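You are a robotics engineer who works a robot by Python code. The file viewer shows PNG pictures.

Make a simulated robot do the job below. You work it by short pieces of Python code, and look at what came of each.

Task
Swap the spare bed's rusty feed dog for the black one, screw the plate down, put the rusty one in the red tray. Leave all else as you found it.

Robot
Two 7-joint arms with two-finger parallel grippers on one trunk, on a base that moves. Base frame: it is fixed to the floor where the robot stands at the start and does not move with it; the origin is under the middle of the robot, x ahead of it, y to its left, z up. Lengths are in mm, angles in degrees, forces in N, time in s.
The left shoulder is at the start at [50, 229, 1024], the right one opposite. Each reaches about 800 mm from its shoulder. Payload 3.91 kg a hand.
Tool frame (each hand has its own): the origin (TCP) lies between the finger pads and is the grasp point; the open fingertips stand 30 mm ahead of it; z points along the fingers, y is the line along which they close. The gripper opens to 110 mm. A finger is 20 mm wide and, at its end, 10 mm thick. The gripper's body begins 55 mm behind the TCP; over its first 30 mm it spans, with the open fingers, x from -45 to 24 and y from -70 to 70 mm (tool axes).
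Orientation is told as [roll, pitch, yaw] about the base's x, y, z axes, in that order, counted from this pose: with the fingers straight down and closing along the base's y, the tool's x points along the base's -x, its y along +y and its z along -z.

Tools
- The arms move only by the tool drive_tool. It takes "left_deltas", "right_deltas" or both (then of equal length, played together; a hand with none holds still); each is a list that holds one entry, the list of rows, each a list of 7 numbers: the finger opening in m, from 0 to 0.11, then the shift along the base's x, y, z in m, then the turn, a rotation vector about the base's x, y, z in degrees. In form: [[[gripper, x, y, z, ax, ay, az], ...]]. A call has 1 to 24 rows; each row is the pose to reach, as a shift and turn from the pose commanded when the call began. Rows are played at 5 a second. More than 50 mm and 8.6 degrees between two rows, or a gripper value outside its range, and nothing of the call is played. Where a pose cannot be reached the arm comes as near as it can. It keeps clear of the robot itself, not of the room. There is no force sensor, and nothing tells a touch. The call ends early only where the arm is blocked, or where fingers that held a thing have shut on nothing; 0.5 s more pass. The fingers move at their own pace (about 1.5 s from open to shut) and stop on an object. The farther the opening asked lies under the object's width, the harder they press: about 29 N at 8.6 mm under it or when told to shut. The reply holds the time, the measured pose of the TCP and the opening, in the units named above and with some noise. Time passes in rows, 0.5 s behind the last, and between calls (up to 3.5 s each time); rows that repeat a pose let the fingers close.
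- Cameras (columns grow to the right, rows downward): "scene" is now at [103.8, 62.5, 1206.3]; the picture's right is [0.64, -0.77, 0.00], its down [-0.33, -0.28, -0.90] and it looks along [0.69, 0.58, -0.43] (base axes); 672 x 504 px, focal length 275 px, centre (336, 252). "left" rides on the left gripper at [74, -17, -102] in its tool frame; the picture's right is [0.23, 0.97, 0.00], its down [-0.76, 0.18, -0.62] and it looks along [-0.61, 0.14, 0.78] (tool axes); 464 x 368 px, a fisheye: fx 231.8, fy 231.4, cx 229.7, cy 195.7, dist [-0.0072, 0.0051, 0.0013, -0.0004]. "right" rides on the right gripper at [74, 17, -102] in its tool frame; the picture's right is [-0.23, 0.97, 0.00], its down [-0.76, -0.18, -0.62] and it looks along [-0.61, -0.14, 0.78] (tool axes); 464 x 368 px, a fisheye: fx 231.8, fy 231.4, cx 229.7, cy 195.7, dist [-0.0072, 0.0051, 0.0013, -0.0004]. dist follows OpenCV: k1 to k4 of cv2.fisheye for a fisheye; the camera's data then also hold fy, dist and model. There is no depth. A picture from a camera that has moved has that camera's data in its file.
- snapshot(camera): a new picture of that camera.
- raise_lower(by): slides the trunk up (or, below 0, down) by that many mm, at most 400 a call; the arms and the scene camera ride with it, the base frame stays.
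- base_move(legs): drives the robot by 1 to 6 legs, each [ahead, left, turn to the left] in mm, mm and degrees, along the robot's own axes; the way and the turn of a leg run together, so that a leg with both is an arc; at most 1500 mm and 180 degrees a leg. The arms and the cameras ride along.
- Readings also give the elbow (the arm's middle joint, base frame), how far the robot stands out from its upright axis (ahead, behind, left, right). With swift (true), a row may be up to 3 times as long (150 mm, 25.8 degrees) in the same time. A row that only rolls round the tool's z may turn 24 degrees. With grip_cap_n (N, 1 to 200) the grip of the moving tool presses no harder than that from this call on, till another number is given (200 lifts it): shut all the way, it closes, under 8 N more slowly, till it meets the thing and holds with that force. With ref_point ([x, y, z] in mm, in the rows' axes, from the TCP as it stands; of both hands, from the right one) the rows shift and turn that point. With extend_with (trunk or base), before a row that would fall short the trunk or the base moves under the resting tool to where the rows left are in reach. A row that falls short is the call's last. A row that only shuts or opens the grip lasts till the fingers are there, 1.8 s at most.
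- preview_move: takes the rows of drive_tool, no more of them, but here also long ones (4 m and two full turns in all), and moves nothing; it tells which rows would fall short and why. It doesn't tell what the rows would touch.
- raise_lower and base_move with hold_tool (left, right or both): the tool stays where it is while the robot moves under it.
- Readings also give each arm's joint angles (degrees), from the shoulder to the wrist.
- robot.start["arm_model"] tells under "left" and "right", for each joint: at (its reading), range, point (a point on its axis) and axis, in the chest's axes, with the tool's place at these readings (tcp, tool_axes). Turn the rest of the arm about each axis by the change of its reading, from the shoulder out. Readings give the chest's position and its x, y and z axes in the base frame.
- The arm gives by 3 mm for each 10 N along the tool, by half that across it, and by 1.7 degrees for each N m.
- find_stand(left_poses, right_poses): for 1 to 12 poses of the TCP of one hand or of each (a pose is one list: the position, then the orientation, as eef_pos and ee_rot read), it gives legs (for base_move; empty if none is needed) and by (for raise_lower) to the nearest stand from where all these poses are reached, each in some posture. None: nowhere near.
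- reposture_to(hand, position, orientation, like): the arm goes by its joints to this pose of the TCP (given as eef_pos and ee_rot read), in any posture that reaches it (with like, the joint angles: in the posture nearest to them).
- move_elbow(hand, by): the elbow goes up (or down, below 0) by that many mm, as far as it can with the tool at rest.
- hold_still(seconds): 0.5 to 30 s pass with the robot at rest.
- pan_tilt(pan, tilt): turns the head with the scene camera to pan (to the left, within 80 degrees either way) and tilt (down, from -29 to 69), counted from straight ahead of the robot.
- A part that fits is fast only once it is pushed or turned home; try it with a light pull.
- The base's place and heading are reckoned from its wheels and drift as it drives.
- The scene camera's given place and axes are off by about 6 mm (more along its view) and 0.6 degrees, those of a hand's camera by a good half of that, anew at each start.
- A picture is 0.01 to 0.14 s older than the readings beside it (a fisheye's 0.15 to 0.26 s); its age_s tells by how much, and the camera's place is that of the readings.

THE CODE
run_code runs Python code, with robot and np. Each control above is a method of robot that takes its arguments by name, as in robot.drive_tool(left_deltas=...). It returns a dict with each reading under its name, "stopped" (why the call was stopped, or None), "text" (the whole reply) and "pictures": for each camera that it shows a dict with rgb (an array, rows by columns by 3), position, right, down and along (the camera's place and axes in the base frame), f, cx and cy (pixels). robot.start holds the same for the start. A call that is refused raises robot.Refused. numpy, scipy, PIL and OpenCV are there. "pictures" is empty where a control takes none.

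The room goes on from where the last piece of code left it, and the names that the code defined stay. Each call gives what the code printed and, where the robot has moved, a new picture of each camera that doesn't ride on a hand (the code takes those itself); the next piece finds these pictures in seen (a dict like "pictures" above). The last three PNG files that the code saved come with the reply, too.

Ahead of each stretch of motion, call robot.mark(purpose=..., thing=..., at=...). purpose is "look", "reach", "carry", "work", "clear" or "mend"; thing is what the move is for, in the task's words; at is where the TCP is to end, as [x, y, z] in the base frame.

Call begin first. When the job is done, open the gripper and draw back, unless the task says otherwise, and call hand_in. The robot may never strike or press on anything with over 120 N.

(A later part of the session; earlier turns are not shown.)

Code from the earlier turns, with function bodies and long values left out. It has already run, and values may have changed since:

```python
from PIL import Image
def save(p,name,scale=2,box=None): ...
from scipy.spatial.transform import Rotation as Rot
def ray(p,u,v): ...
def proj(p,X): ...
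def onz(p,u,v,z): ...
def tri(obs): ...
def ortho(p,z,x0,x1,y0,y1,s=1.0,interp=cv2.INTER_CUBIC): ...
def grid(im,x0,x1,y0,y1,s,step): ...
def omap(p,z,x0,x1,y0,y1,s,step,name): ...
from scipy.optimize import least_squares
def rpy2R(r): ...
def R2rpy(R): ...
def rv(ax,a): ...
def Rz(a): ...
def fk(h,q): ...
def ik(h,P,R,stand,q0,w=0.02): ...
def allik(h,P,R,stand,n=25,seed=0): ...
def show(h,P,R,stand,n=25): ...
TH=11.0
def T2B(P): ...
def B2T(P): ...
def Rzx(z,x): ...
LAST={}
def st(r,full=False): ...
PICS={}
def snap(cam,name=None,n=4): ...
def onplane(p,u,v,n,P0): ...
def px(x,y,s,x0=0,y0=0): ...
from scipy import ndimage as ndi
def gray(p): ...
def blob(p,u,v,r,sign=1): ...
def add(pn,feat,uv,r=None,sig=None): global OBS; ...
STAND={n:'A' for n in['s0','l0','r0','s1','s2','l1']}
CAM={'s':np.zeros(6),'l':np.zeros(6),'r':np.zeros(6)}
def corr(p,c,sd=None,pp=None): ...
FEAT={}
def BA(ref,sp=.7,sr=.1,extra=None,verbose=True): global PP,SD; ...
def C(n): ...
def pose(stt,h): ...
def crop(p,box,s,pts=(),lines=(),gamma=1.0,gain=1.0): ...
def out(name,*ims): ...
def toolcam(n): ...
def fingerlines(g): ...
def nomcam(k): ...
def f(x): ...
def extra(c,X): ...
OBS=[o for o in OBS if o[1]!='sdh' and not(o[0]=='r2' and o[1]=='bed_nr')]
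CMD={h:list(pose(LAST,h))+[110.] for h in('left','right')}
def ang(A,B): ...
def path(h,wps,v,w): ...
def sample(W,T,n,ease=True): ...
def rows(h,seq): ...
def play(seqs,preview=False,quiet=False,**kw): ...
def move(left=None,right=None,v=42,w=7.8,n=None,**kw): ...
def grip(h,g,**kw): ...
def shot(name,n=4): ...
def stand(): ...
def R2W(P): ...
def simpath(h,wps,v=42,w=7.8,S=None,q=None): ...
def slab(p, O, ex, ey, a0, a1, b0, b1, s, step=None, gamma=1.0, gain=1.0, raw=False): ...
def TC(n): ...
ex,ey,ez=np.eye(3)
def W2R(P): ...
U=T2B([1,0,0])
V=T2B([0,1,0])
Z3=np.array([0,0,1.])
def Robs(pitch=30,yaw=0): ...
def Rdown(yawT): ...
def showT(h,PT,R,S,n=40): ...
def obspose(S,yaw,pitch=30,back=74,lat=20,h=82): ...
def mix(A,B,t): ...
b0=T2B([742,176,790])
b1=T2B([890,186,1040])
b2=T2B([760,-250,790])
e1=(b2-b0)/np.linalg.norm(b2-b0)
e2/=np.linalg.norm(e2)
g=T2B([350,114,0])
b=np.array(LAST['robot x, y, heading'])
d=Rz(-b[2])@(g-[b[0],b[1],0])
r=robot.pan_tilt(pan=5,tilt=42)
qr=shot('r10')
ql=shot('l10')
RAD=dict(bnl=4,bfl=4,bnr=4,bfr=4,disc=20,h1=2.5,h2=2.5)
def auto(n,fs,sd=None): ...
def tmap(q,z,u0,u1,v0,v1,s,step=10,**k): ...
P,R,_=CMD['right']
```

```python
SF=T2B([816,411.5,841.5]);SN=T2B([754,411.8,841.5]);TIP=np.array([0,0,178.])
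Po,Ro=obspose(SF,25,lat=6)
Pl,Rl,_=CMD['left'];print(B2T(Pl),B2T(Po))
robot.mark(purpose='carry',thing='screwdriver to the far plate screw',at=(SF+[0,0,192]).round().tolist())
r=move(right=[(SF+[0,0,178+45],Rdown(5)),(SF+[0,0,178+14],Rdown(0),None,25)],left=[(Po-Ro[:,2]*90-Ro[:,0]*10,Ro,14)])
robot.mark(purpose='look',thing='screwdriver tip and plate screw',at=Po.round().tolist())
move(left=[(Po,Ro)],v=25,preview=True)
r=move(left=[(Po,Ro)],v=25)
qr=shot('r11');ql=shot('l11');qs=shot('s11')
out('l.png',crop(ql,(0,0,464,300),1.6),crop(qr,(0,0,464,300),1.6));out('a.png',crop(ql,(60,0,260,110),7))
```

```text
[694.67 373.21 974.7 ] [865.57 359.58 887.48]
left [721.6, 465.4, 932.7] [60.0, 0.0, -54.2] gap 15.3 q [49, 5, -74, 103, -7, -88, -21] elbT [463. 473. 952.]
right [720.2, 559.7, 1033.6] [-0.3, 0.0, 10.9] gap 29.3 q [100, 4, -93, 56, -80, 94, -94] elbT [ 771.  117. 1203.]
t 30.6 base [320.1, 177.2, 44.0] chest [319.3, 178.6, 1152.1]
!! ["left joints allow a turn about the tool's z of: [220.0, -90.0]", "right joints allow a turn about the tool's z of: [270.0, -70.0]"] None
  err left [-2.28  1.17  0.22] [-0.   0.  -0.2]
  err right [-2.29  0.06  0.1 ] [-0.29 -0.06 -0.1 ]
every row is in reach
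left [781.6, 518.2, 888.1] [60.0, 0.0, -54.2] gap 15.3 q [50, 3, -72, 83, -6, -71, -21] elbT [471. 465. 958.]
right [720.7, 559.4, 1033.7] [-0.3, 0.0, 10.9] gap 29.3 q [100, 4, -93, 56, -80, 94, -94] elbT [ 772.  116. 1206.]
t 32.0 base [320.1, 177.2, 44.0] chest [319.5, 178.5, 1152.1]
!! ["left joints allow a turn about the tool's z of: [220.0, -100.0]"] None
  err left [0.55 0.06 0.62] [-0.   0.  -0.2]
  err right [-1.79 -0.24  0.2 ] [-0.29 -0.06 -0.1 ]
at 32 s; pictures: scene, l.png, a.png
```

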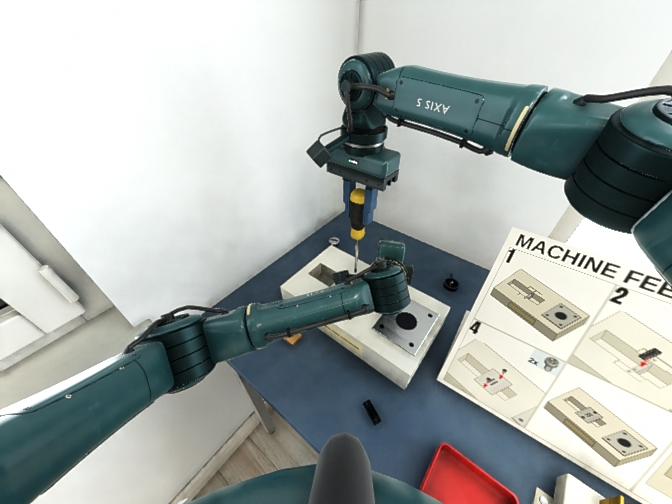

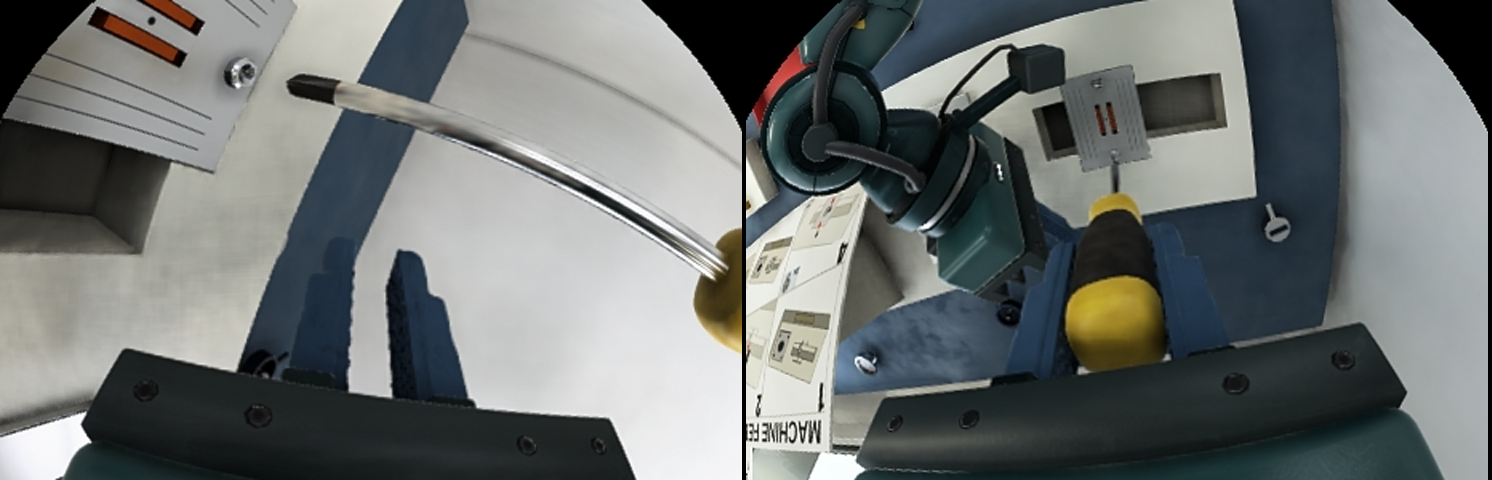

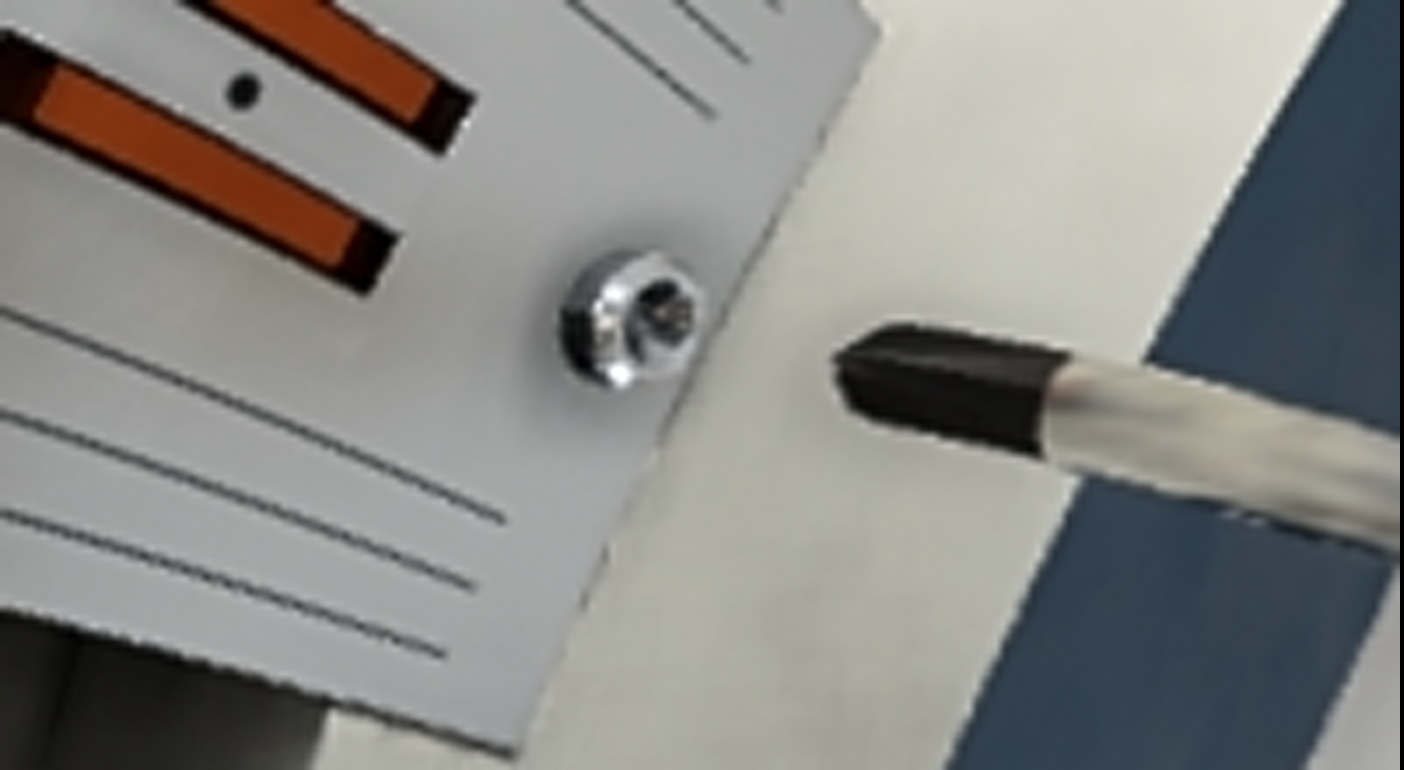

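```python
ql=shot('l11',12);qr=shot('r11',12)
def side(q,X,w=12,lo=-8,hi=30,s=18,step=2,**k):
    d=X-q['position'];d[2]=0;d/=np.linalg.norm(d);return slab(q,X,np.cross(d,Z3),Z3,-w,w,lo,hi,s,step,**k)
def top(q,X,w=8,s=30,step=2,**k): return slab(q,X,-V,U,-w,w,-w,w,s,step,**k)
out('a.png',side(ql,SF,step=None,gamma=.6,s=24),top(ql,SF+[0,0,1],step=None,s=48,gamma=.7))
out('b.png',tmap(ql,838.6,740,835,375,450,9,5),tmap(qr,838.6,740,835,375,450,9,5))
im=Image.fromarray((255*(ql['rgb'][30:70,135:215]/255)**.7).astype(np.uint8)).resize((1280,640),Image.NEAREST);im.save('c.png')
```

```text
at 32 s; pictures: a.png, b.png, c.png
```

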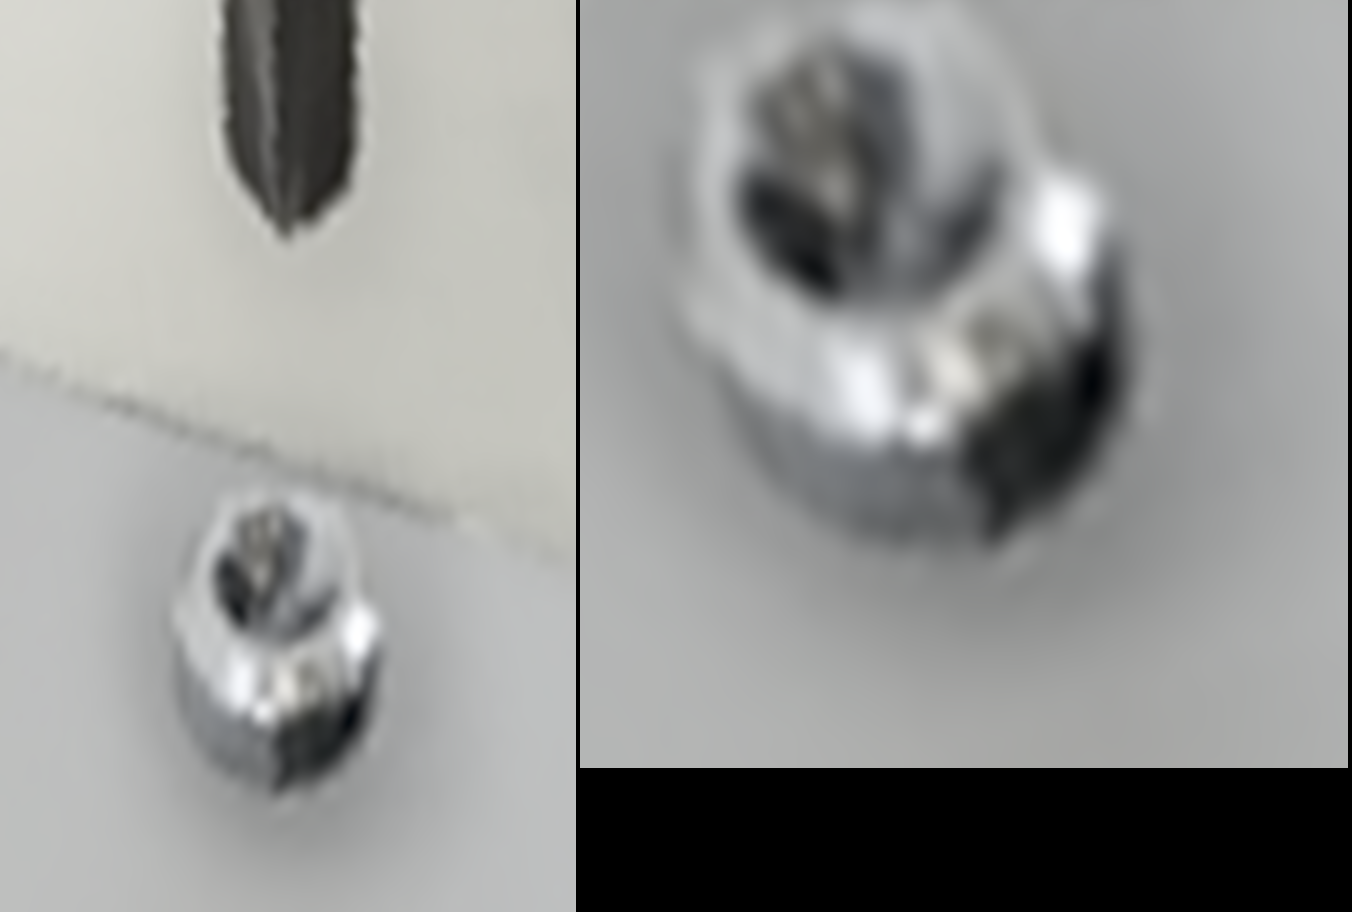

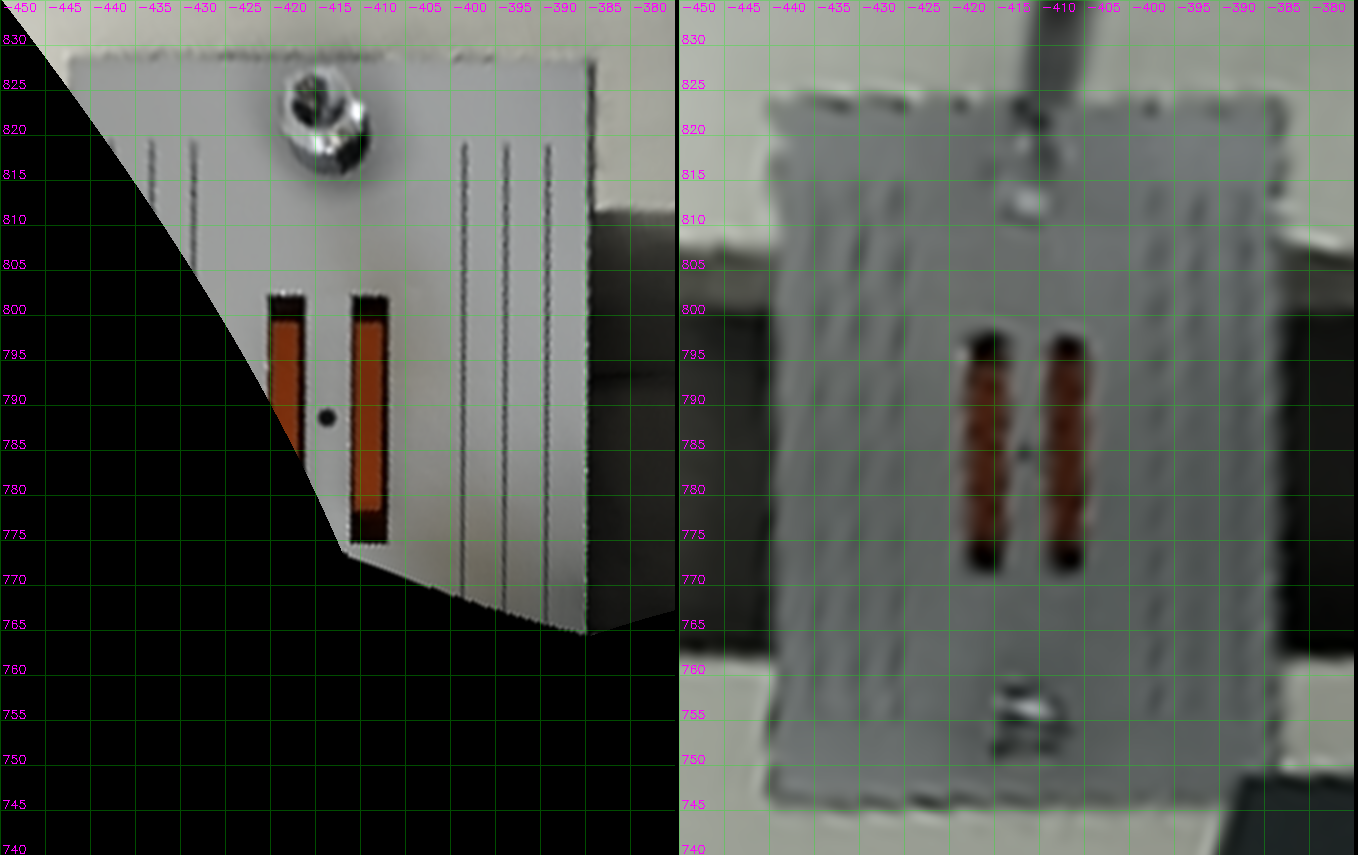

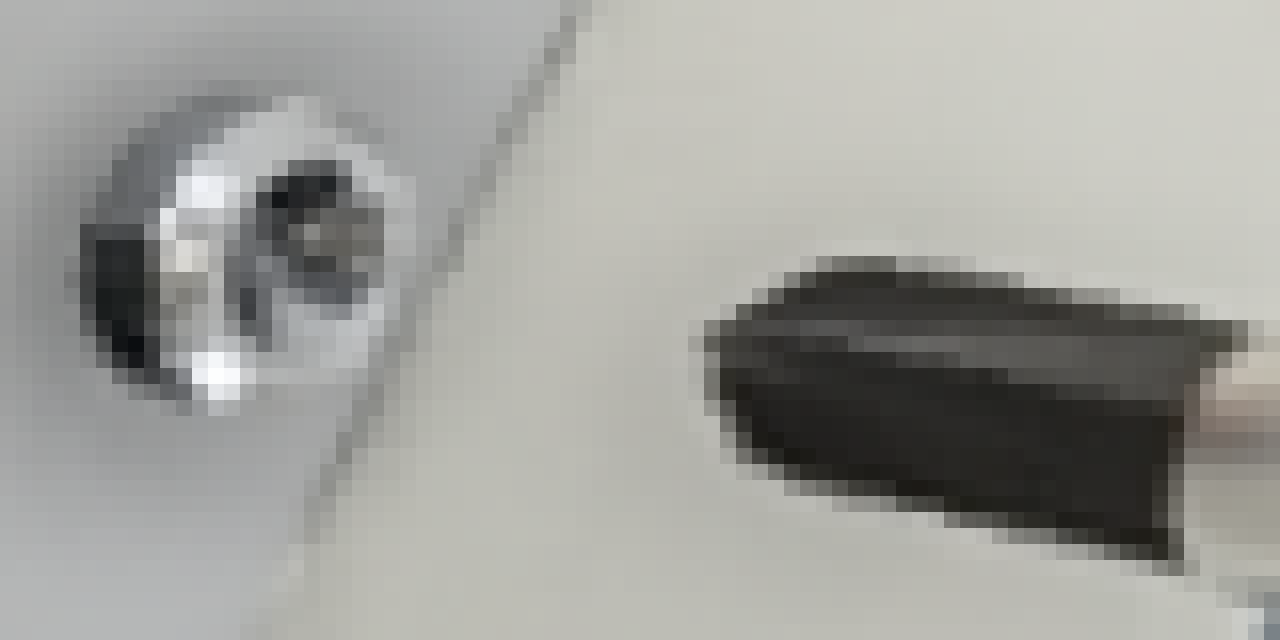

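```python
O=T2B([784.8,411.8,839.]);RB=Rz(TH)
def W2L(P): return (np.array(P,float)-O)@RB
def L2W(P): return np.array(P,float)@RB.T+O
def xf(q,Rm,t):
    q=dict(q);q.update(position=Rm@q['position']+t,right=Rm@q['right'],down=Rm@q['down'],along=Rm@q['along']);return q
def local(n):
    q=corr(PICS[n],CAM[n[0]],SD.get(STAND[n]));return xf(q,RB.T,-RB.T@O)
def pert(q,x):
    Rm=Rot.from_rotvec(np.radians(x[3:6])).as_matrix();return xf(q,Rm,q['position']-Rm@q['position']+x[:3])
DN=['a','b','sl','si','so','tw','tr','tl','bw','bl'];DIM=np.array([38.8,28.4,13.3,2.55,6.5,22.8,55,93,88.5,118.])
def bedsegs(D,plate=True):
    a,b,sl,si,so,tw,tr,tl,bw,bl=D;S=[]
    def e(p0,p1,n): S.append(np.array([[*p0,0],[*p1,0],[*n,0]],float))  # n points to the brighter side
    for s in(-1,1):
        if plate:
            e((s*a,-b+2),(s*a,-8),(s,0));e((s*a,8),(s*a,b-2),(s,0))
            for t in(-1,1):
                e((s*(tw+2),t*b),(s*(a-2),t*b),(0,t));e((s*sl,t*(si+1)),(s*sl,t*(so-1)),(s,0))
            e((-sl+1,s*si),(sl-1,s*si),(0,-s));e((-sl+1,s*so),(sl-1,s*so),(0,s));e((-tw+3,s*b),(tw-3,s*b),(0,-s))
        e((s*tw,-tr+2),(s*tw,-b-3),(s,0));e((s*tw,b+3),(s*tw,tl-2),(s,0))
    e((-tw+2,-tr),(tw-2,-tr),(0,-1));e((-tw+2,tl),(tw-2,tl),(0,1));e((bw,-120),(bw,bl-5),(-1,0));e((-bw+5,bl),(bw-5,bl),(0,-1))
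    return np.array(S)
def findedges(q,S,rad,thr=6,g=None):
    g=gray(q) if g is None else g;out=[];ts=np.arange(-rad,rad+.01,.125)
    for i,(p0,p1,nv) in enumerate(S):
        uv=proj(q,[p0,p1]);m=int(np.clip(np.linalg.norm(uv[1]-uv[0])/1.5,2,14))
        for t in np.linspace(0,1,m):
            X=p0+(p1-p0)*t;u0,u1,u2=proj(q,[X,X+(p1-p0)*.01,X+nv*.1])
            if not(rad+2<u0[0]<g.shape[1]-rad-2 and rad+2<u0[1]<g.shape[0]-rad-2): continue
            if q.get('model') and(np.hypot(u0[0]-q['cx'],u0[1]-q['cy'])>238-rad or u0[1]>225): continue
            d=(u1-u0)/np.linalg.norm(u1-u0);n=np.array([-d[1],d[0]]);n*=np.sign(n@(u2-u0))
            pr=lambda o:ndi.map_coordinates(g,[u0[1]+(ts+o)*n[1],u0[0]+(ts+o)*n[0]],order=1)
            gr=ndi.gaussian_filter1d(pr(.5)-pr(-.5),4,mode='nearest');k=np.argmax(gr)
            if gr[k]>thr and 0<k<len(ts)-1: out.append((i,t,*(u0+ts[k]*n),*n))
    return np.array(out)
def eres(q,S,E):
    i=E[:,0].astype(int);X=S[i,0]+(S[i,1]-S[i,0])*E[:,1:2];return ((proj(q,X)-E[:,2:4])*E[:,4:6]).sum(1)
LOC={}
def resect(n,plate=True,x0=None,sr=.25,pr=True,q0=None):
    q0=q0 or local(n);S=bedsegs(DIM,plate);x=np.zeros(6) if x0 is None else np.array(x0,float)
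    if x0 is None:   # coarse search over shifts
        g=ndi.gaussian_filter(gray(q0),1.);t=np.linspace(0,1,8)[None,:,None];X=(S[:,None,0]+(S[:,None,1]-S[:,None,0])*t).reshape(-1,3);N=np.repeat(S[:,2],8,0);best=-1e9
        uv=proj(q0,X);ok=(np.hypot(uv[:,0]-q0['cx'],uv[:,1]-q0['cy'])<228)&(uv[:,1]>6) if q0.get('model') else uv[:,1]>0;X=X[ok];N=N[ok]
        for dx in np.arange(-6,6.1,.75):
            for dy in np.arange(-6,6.1,.75):
              for dz in(-2,0,2):
                f=lambda Y:ndi.map_coordinates(g,proj(q0,Y-[dx,dy,dz])[:,::-1].T,order=1);sc=np.clip(f(X+N)-f(X-N),-40,40).sum()
                if sc>best: best=sc;x[:3]=dx,dy,dz
    for rad in(3,2,1.5):
        E=findedges(pert(q0,x),S,rad)
        so=least_squares(lambda x:np.r_[eres(pert(q0,x),S,E)/.3,x[:3]/3,x[3:]/sr],x,loss='cauchy',f_scale=1.5);x=so.x
    q=pert(q0,x);q['E']=E;q['x']=x;LOC[n]=q
    if pr: print(n,x,'n',len(E),'med px %.2f'%np.median(abs(so.fun[:-6])*.3))
    return q
NS=['l1','l2','l10','r10','r11','l11','r7','s3','r2']
for it in range(2):
    for n in NS: resect(n,x0=LOC[n]['x'] if it else None)
    def f(z):
        S=bedsegs(z[:10]);xs=z[10:].reshape(-1,6);res=[]
        for n,x in zip(NS,xs):
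            q=pert(local(n),x);res+=[eres(q,S,LOC[n]['E'])/.4,x[:3]/1.5,x[3:]/.2]
            for o in OBS:
                if o[0]==n and o[1] in RAD: res.append((proj(q,W2L(FEAT[o[1]]))[0]-o[2:4])/.4)
        return np.concatenate(res)
    so=least_squares(f,np.r_[DIM,np.ravel([LOC[n]['x'] for n in NS])],loss='cauchy',f_scale=1.5);DIM=so.x[:10];print(dict(zip(DN,DIM.round(2))))
    for n,x in zip(NS,so.x[10:].reshape(-1,6)): LOC[n]['x']=x
for n in NS: resect(n,x0=LOC[n]['x'])
def ltop(q,X,w=8,s=30,step=2,h=None,**k): return slab(q,X,-ey,ex,-w,w,-(h or w),h or w,s,step,**k)
out('b.png',ltop(LOC['l11'],[0,0,0],35,9,5,45),ltop(LOC['r11'],[0,0,0],35,9,5,45))
out('a.png',*[ltop(LOC[n],[30.5,0,3.8],7,20,None) for n in('l11','l2','l10','l1')])
```

```text
l1 [ 3.47  0.85  4.29 -0.17  0.73  0.2 ] n 110 med px 0.13
l2 [-9.79  2.23  4.   -0.15 -2.38  0.4 ] n 165 med px 0.25
l10 [ 1.5   2.09  1.09 -0.66  0.23 -0.1 ] n 219 med px 0.25
r10 [  1.51 -11.43  -8.37   2.01   0.06   0.42] n 192 med px 0.14
r11 [-0.07 10.21 -1.   -1.92 -0.07  0.04] n 224 med px 0.25
l11 [-1.02 -1.89 -0.72 -0.05  1.09  1.05] n 114 med px 0.26
r7 [ 2.89 -2.55 -0.2   0.2   0.12  0.45] n 152 med px 0.24
s3 [ 3.73  1.38 -1.2  -0.03  0.16  0.17] n 183 med px 0.14
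r2 [ 3.15  0.2  -0.6   0.05 -0.02  0.3 ] n 148 med px 0.13
{'a': np.float64(39.76), 'b': np.float64(28.44), 'sl': np.float64(13.29), 'si': np.float64(2.45), 'so': np.float64(6.61), 'tw': np.float64(22.89), 'tr': np.float64(54.55), 'tl': np.float64(94.63), 'bw': np.float64(88.99), 'bl': np.float64(115.49)}
l1 [ 1.17  1.16  0.27 -0.12  0.03  0.15] n 109 med px 0.12
l2 [ 0.55  1.58  1.27  0.02 -0.02  0.37] n 166 med px 0.13
l10 [-0.73 -0.83  1.34 -0.16 -0.04  0.31] n 228 med px 0.13
r10 [-0.1   0.44  0.98  0.08 -0.03  0.23] n 202 med px 0.12
r11 [ 0.01 -0.16  2.21  0.08  0.03  0.29] n 240 med px 0.13
l11 [-2.85 -2.46 -2.1   0.4  -0.31  0.98] n 116 med px 0.15
r7 [ 0.07 -1.3   2.95 -0.15 -0.03  0.25] n 152 med px 0.13
s3 [ 0.51 -0.27  1.33 -0.02  0.07  0.12] n 187 med px 0.12
r2 [ 0.91  0.56  1.57 -0.1  -0.14  0.18] n 148 med px 0.13
{'a': np.float64(39.76), 'b': np.float64(28.48), 'sl': np.float64(13.3), 'si': np.float64(2.45), 'so': np.float64(6.61), 'tw': np.float64(22.9), 'tr': np.float64(54.55), 'tl': np.float64(94.66), 'bw': np.float64(89.01), 'bl': np.float64(115.4)}
l1 [ 1.17  1.11  0.32 -0.11  0.04  0.15] n 109 med px 0.12
l2 [ 0.66  1.56  1.33  0.02 -0.01  0.36] n 167 med px 0.13
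l10 [-0.72 -0.73  1.43 -0.17 -0.03  0.3 ] n 228 med px 0.13
r10 [-0.13  0.7   1.25  0.03 -0.03  0.22] n 202 med px 0.12
r11 [-0.01  0.01  2.22  0.05  0.02  0.29] n 240 med px 0.13
l11 [-2.83 -2.42 -2.06  0.38 -0.29  0.94] n 116 med px 0.15
r7 [ 0.   -1.36  2.94 -0.15 -0.04  0.25] n 152 med px 0.13
s3 [ 0.46 -0.03  1.54 -0.05  0.07  0.11] n 187 med px 0.13
r2 [ 0.97  0.55  1.83 -0.1  -0.11  0.17] n 148 med px 0.13
at 32 s; pictures: b.png, a.png
```

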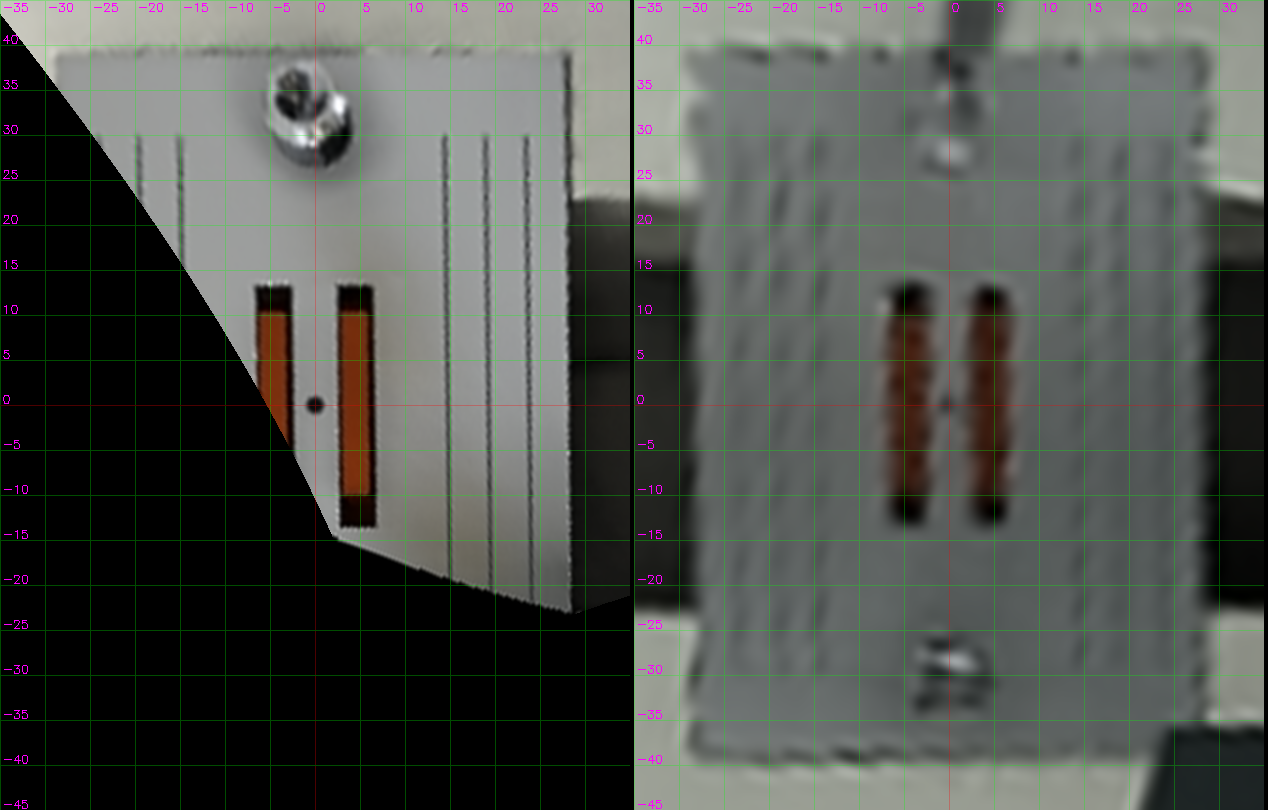

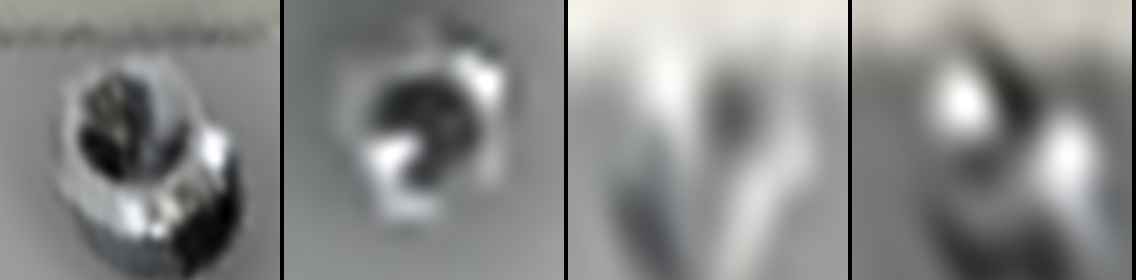

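```python
RB=Rz(10.75)
DN=DN+['bp'];DIM=np.r_[DIM[:10],27.9]
_bs=bedsegs
def bedsegs(D,plate=True):
    S=_bs(D[:10],plate)
    for s in S:
        if abs(abs(s[0,1])-D[1])<1e-6 and abs(s[0,0]+s[1,0])<1e-6: s[:2,1]=np.sign(s[0,1])*D[10]
    return S
def resect(n,plate=True,x0=None,sr=.2,pr=True,q0=None,S=None):
    q0=q0 or local(n);S=bedsegs(DIM,plate) if S is None else S;x=np.zeros(6) if x0 is None else np.array(x0,float)
    if x0 is None:
        g=ndi.gaussian_filter(gray(q0),1.);t=np.linspace(0,1,8)[None,:,None];X=(S[:,None,0]+(S[:,None,1]-S[:,None,0])*t).reshape(-1,3);N=np.repeat(S[:,2],8,0);best=-1e9
        uv=proj(q0,X);ok=(np.hypot(uv[:,0]-q0['cx'],uv[:,1]-q0['cy'])<228)&(uv[:,1]>6) if q0.get('model') else uv[:,1]>0;X=X[ok];N=N[ok]
        for dx in np.arange(-6,6.1,.75):
            for dy in np.arange(-6,6.1,.75):
              for dz in(-2,0,2):
                f=lambda Y:ndi.map_coordinates(g,proj(q0,Y-[dx,dy,dz])[:,::-1].T,order=1);sc=np.clip(f(X+N)-f(X-N),-40,40).sum()
                if sc>best: best=sc;x[:3]=dx,dy,dz
    rob=lambda r:np.sign(r)*1.5*np.sqrt(np.log1p((r/1.5)**2))
    for rad in(3,2,1.5):
        E=findedges(pert(q0,x),S,rad)
        so=least_squares(lambda x:np.r_[.5*rob(eres(pert(q0,x),S,E)/.3),x[:3]/2,x[3:]/sr],x);x=so.x
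    q=pert(q0,x);q['E']=E;q['x']=x;LOC[n]=q
    if pr: print(n,x,'n',len(E),'med px %.2f'%np.median(abs(eres(q,S,E))))
    return q
rob=lambda r:np.sign(r)*1.5*np.sqrt(np.log1p((r/1.5)**2))
for n in NS: resect(n,pr=False)
def f(z):
    S=bedsegs(z[:11]);xs=z[11:].reshape(-1,6);res=[]
    for n,x in zip(NS,xs):
        q=pert(local(n),x);res+=[.5*rob(eres(q,S,LOC[n]['E'])/.3),x[:3]/1.5,x[3:]/.15]
        for o in OBS:
            if o[0]==n and o[1] in RAD: res.append((proj(q,W2L(FEAT[o[1]]))[0]-o[2:4])/.4)
    return np.concatenate(res)
so=least_squares(f,np.r_[DIM,np.ravel([LOC[n]['x'] for n in NS])]);DIM=so.x[:11];print(DN,DIM)
for n in NS: resect(n)
YAW=0.;ECC=np.zeros(2);TL=178.
def tippose(T,yaw):
    R=Rdown(yaw);return np.array(T,float)-R@np.r_[ECC,TL],R
def curtip(): return CMD['right'][0]+CMD['right'][1]@np.r_[ECC,TL]
def spin(keys,step=23.,**kw):
    # keys: list of (tip position in base frame, yaw[, rows])
    global YAW
    T0,y0=curtip(),YAW;seq=[]
    for k in keys:
        T,y=np.array(k[0],float),k[1];n=k[2] if len(k)>2 else max(1,int(np.ceil(abs(y-y0)/step)))
        for t in np.arange(1,n+1)/n: seq.append((*tippose(T0+(T-T0)*t,y0+(y-y0)*t),0))
        T0,y0=T,y
    r=play({'right':seq},quiet=True,**kw)
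    if not kw.get('preview'): YAW=y0;print('yaw',YAW,'q',LAST['right_joint angles'],'gap',LAST['right_finger_gap'],'chest',LAST['chest position'])
    return r
T0=curtip()
robot.mark(purpose='reach',thing='far plate screw',at=CMD['right'][0].round().tolist())
for i,y in enumerate((-90,-180,-250)):
    spin([(T0,y)]);shot('l%d'%(12+i));shot('r%d'%(12+i))
LF=np.array([30.8,0,4.2]);LN=np.array([-30.8,0,4.2])
for i in range(12,15): resect('l%d'%i);resect('r%d'%i)
out('a.png',*[side(LOC['l%d'%i],LF,w=8,lo=-10,hi=35,s=20,gamma=.6) for i in range(11,15)])
out('b.png',*[ltop(LOC['r%d'%i],LF,16,10,4) for i in range(11,15)])
```

```text
['a', 'b', 'sl', 'si', 'so', 'tw', 'tr', 'tl', 'bw', 'bl', 'bp'] [ 39.79  28.87  13.38   2.44   6.58  22.86  54.66  94.54  88.94 115.3   28.2 ]
l1 [0.72 0.98 0.19 0.02 0.02 0.05] n 110 med px 0.12
l2 [ 0.66  0.99  1.34  0.04 -0.01  0.04] n 167 med px 0.13
l10 [-0.63 -0.07  1.17 -0.13 -0.05  0.05] n 230 med px 0.13
r10 [-0.48  0.77  0.79  0.07  0.01  0.02] n 202 med px 0.12
r11 [-0.07  0.31  1.94  0.02 -0.01  0.03] n 238 med px 0.13
l11 [-2.82 -1.27 -1.7  -0.05 -0.12  0.12] n 120 med px 0.13
r7 [-0.61 -0.26  0.84 -0.01 -0.03  0.06] n 153 med px 0.13
s3 [-0.09  0.27  0.27  0.05  0.04 -0.03] n 189 med px 0.13
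r2 [ 0.45  0.3   0.87  0.03 -0.08  0.01] n 149 med px 0.13
!! ["right joints allow a turn about the tool's z of: [180.0, -160.0]"] None
  err right [-0.99  0.06  0.9 ] [-0.02  0.1   0.  ]
yaw -90 q [102.2, 3.8, -97.9, 56.8, -75.9, 90.9, -4.9] gap 29.3 chest [319.5, 178.6, 1151.7]
!! ["right joints allow a turn about the tool's z of: [90.0, -250.0]"] None
  err right [-0.69  0.96  0.5 ] [ 0.22 -0.06 -0.1 ]
yaw -180 q [104.5, 3.4, -102.3, 56.8, -71.7, 88.4, 84.6] gap 29.3 chest [319.5, 178.5, 1151.6]
!! ["right joints allow a turn about the tool's z of: [20.0, -320.0]"] None
  err right [-0.99  0.56  0.8 ] [ 0.02 -0.22 -0.2 ]
yaw -250 q [108.1, 2.5, -109.5, 57.1, -64.9, 84.9, 153.4] gap 29.3 chest [319.5, 178.6, 1152.1]
l12 [-1.95 -0.53 -1.33 -0.02 -0.11  0.09] n 126 med px 0.13
r12 [ 0.85  2.34  2.53  0.12 -0.04  0.09] n 211 med px 0.13
l13 [-2.04 -0.26 -1.36 -0.04 -0.13  0.12] n 126 med px 0.12
r13 [ 1.92 -0.31  2.99  0.25 -0.1   0.94] n 175 med px 0.26
l14 [-1.95 -0.55 -1.34 -0.01 -0.11  0.12] n 127 med px 0.12
r14 [ 0.16 -1.78 -0.26 -0.11 -0.05  0.21] n 109 med px 0.42
at 36 s; pictures: scene, a.png, b.png
```

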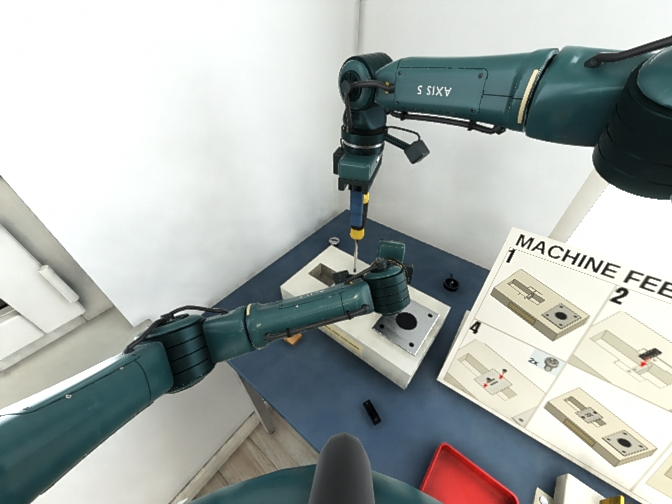

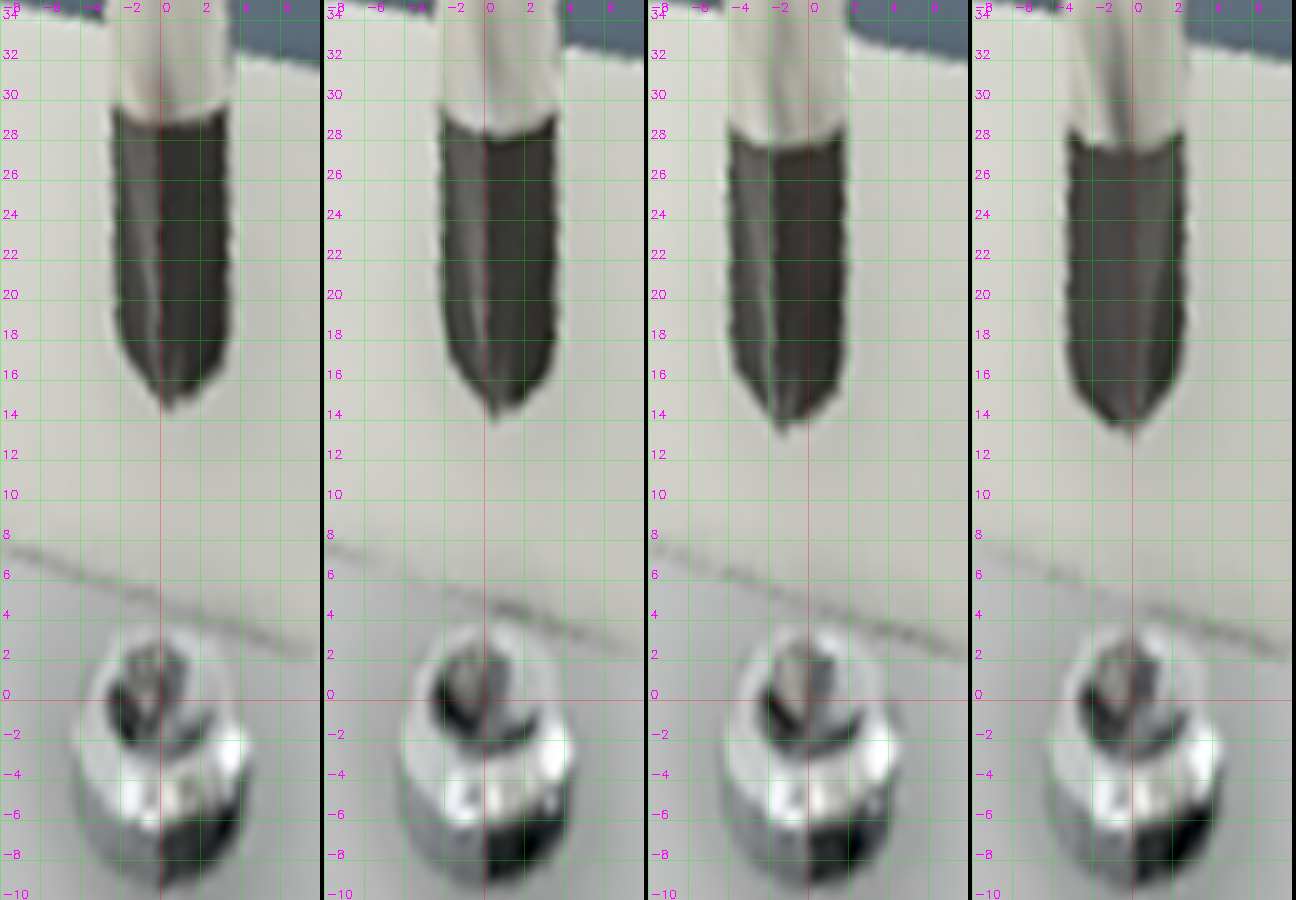

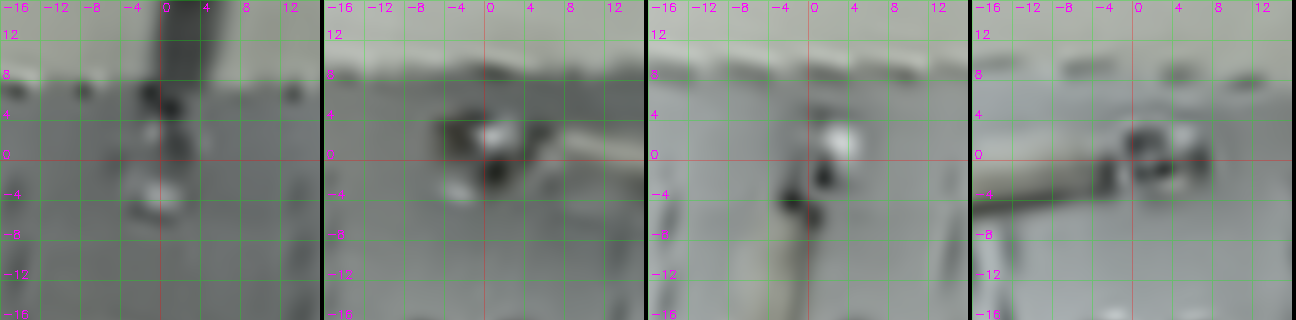

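```python
TIPPX=proj(TC('r10'),[0,-.2,177.5])[0];print(TIPPX)
def tipmeas(q,X,z0=2,z1=34,pr=True):
    # black bit: lateral centre and apparent height of its upper end, in the upright plane through X
    s=20;im=side(q,X,w=7,lo=z0,hi=z1,s=s,step=None,raw=True).mean(2);zs=z1-np.arange(im.shape[0])/s;xs=-7+np.arange(im.shape[1])/s
    dark=ndi.binary_opening(im<85,np.ones((40,40)));lab,nl=ndi.label(dark);k=np.argmax(ndi.sum(dark,lab,range(1,nl+1)))+1;m=lab==k
    r0=np.where(m.any(1))[0].min();rr=slice(r0+50,r0+130);pf=im[rr].mean(0);c=int(np.where(m[r0+80])[0].mean())
    th=95;l=c
    while pf[l]<th and l>0:l-=1
    r=c
    while pf[r]<th and r<len(pf)-1:r+=1
    c=(l+r)//2;col=im[:,c-30:c+30].mean(1);t=r0+60
    while col[t]<th-10 and t>0:t-=1
    res=(xs[l]+xs[r])/2,zs[t],xs[r]-xs[l]
    if pr: print('lat %.2f top %.2f width %.2f'%res)
    return res
for i in range(11,15):
    q=LOC['l%d'%i];lat,tp,w=tipmeas(q,LF,6);d=LF-q['position'];d[2]=0;d/=np.linalg.norm(d)
    uv=proj(q,LF+np.cross(d,Z3)*lat+Z3*(tp-14.0))[0];A=np.zeros((3,3));b=np.zeros(3)
    X,e=tri([(q,*uv),(LOC['r%d'%i],*TIPPX)]);print(i,X-LF,e,'dist',np.linalg.norm(X-LOC['r%d'%i]['position']),np.linalg.norm(TC('r10')['position']-[0,0,177.5]), 'cam',q['position'])
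print(W2L(T0)-LF)
```

```text
[229.85  99.77]
lat 0.55 top 29.15 width 5.90
11 [-0.4 -0.4 15.5] [0.3, 0.3] dist 288.44571660114684 288.2811687038755 cam [-37.07 -23.84  81.29]
lat 0.75 top 28.45 width 6.00
12 [ 1.5  0.2 13. ] [0.5, 0.5] dist 291.32104418645133 288.2811687038755 cam [-36.58 -22.93  81.76]
lat -1.03 top 27.85 width 5.95
13 [ 0.7  1.1 12.9] [0.2, 0.2] dist 290.31346919061036 288.2811687038755 cam [-36.61 -22.87  81.63]
lat -0.27 top 27.90 width 6.05
14 [ 0.3 -1.2 13.3] [1.5, 1.5] dist 289.0652805398727 288.2811687038755 cam [-36.6  -23.05  81.65]
[ 0.4  -0.16 12.3 ]
at 36 s; pictures: none, as the robot has not moved
```

```python
ECC=np.array([-.6,0.])
def dirs(q,X):
    d=X-q['position'];d[2]=0;d/=np.linalg.norm(d);return RB@np.cross(d,Z3),RB@d
RT,DP=dirs(LOC['l14'],LF)
NI=15;VIEW=[]
def look(X,z0=0,ref=None,plate=True,right=False,meas=True):
    global NI
    n='l%d'%NI;NI+=1;shot(n,6)
    if ref: 
        q0=dict(LOC[ref]);q0['rgb']=PICS[n]['rgb'];q=resect(n,plate,x0=np.zeros(6),q0=q0,sr=.05,pr=False)
    else: q=resect(n,plate)
    if right: shot('r'+n[1:]);resect('r'+n[1:],plate)
    print(n,'yaw',YAW,'cmd tip',W2L(curtip())-X,end=' ')
    if meas:
        try: tipmeas(q,X,z0)
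        except Exception as e: print('no tip',e)
    else: print()
    VIEW.append(side(q,X,w=8,lo=-12,hi=26,s=20,gamma=.6));return q
T1=curtip()+RT*.27-DP*.4
spin([(T1-Z3*14,YAW,3)]);look(LF,1,'l14')
out('a.png',*VIEW[-1:])
```

```text
!! ["right joints allow a turn about the tool's z of: [20.0, -320.0]"] None
  err right [-1.08 -0.51  0.1 ] [ 0.05 -0.09  0.2 ]
yaw -250 q [107.0, 2.8, -110.0, 58.2, -65.6, 83.4, 153.7] gap 29.3 chest [319.5, 178.6, 1152.1]
l15 yaw -250 cmd tip [-0.1   0.01 -1.7 ] lat 0.17 top 22.15 width 6.05
at 37 s; pictures: scene, a.png
```

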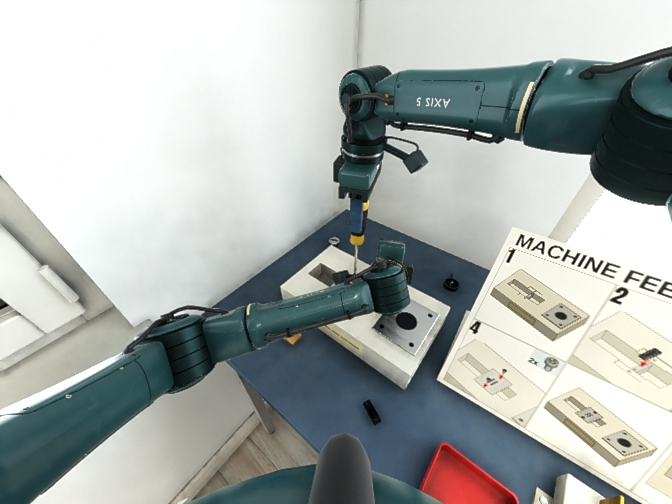

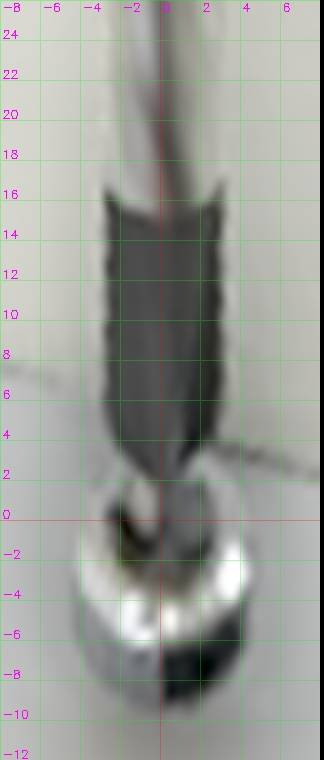

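```python
def tipmeas(q,X,z0=2,z1=34,pr=True):
    s=20;im=side(q,X,w=7,lo=z0,hi=z1,s=s,step=None,raw=True).mean(2);zs=z1-np.arange(im.shape[0])/s;xs=-7+np.arange(im.shape[1])/s
    box=ndi.uniform_filter(im,(60,100),mode='nearest');r,c=np.unravel_index(np.argmin(box),box.shape)
    col=np.median(im[:,max(c-45,0):c+45],1);lo=col[r];t=r
    while col[t]<lo+35 and t>0:t-=1
    pf=im[t+40:t+100].mean(0);th=90;l=c;r=c
    while pf[l]<th and l>0:l-=1
    while pf[r]<th and r<len(pf)-1:r+=1
    res=(xs[l]+xs[r])/2,zs[t],xs[r]-xs[l]
    if pr: print('lat %.2f top %.2f width %.2f'%res)
    return res
tipmeas(LOC['l14'],LF,6);tipmeas(LOC['l15'],LF,3)
robot.mark(purpose='work',thing='far plate screw',at=(CMD['right'][0]-Z3*4).round().tolist())
spin([(curtip()-Z3*4,YAW,2)]);look(LF,3,'l14')
out('a.png',*VIEW[-2:])
```

```text
lat -0.30 top 27.70 width 6.00
lat 0.20 top 15.80 width 6.00
!! ["right joints allow a turn about the tool's z of: [20.0, -320.0]"] None
  err right [-0.78 -1.31  2.5 ] [-0.14  0.03  0.1 ]
yaw -250 q [106.6, 2.5, -110.1, 57.6, -65.6, 83.6, 153.4] gap 29.3 chest [319.2, 178.2, 1152.2]
l16 yaw -250 cmd tip [-0.1   0.01 -5.7 ] lat -0.07 top 11.95 width 6.25
at 38 s; pictures: scene, a.png
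```

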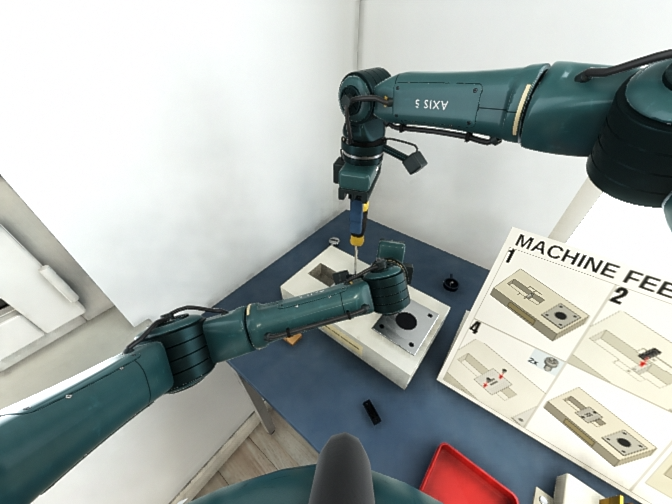

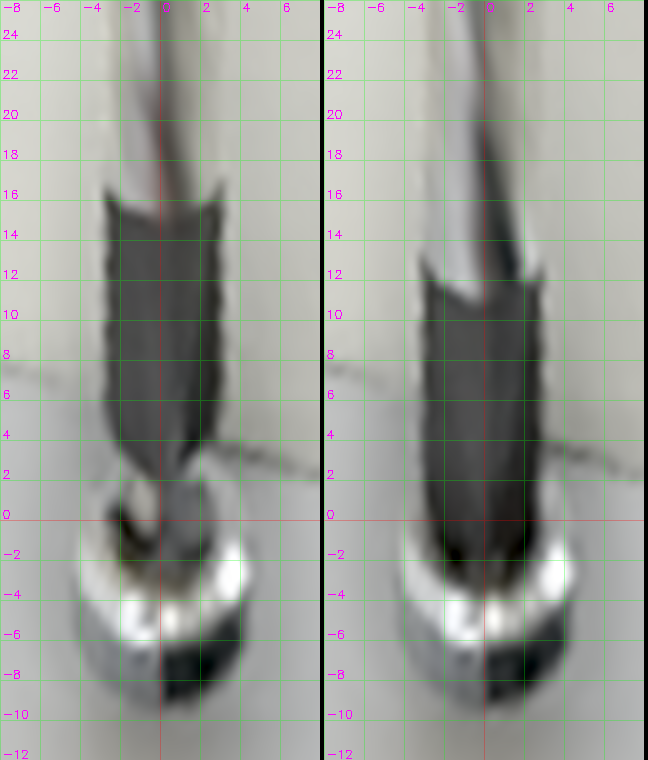

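```python
T2=curtip()-Z3*2-DP*.7
spin([(T2,YAW,1),(T2,-158)]);look(LF,3,'l14')
spin([(T2,65)]);look(LF,3,'l14',right=True)
out('a.png',*VIEW[-4:])
out('b.png',slab(TC('r11'),[0,0,0],ey,-ez,-25,25,-185,35,4,10),slab(TC('r18'),[0,0,0],ey,-ez,-25,25,-185,35,4,10))
```

```text
!! ["right joints allow a turn about the tool's z of: [110.0, -230.0]"] None
  err right [-0.66 -0.9   3.5 ] [-0.03 -0.14 -0.1 ]
yaw -158 q [102.6, 3.7, -102.4, 57.7, -73.2, 87.2, 63.3] gap 29.3 chest [319.1, 178.2, 1152.1]
l17 yaw -158 cmd tip [-0.76 -0.21 -7.7 ] lat 0.02 top 11.05 width 6.35
!! ["right joints allow a turn about the tool's z of: [330.0, -10.0]"] None
  err right [-0.51 -0.09  4.  ] [-0.22 -0.05 -0.3 ]
yaw 65 q [97.6, 4.3, -92.6, 57.6, -82.5, 92.6, -158.5] gap 29.3 chest [319.1, 178.3, 1152.5]
r18 [ 0.01 -0.18  2.58  0.19  0.08 -1.1 ] n 234 med px 0.25
l18 yaw 65 cmd tip [-0.76 -0.21 -7.7 ] lat 0.25 top 10.60 width 4.70
at 41 s; pictures: scene, a.png, b.png
```

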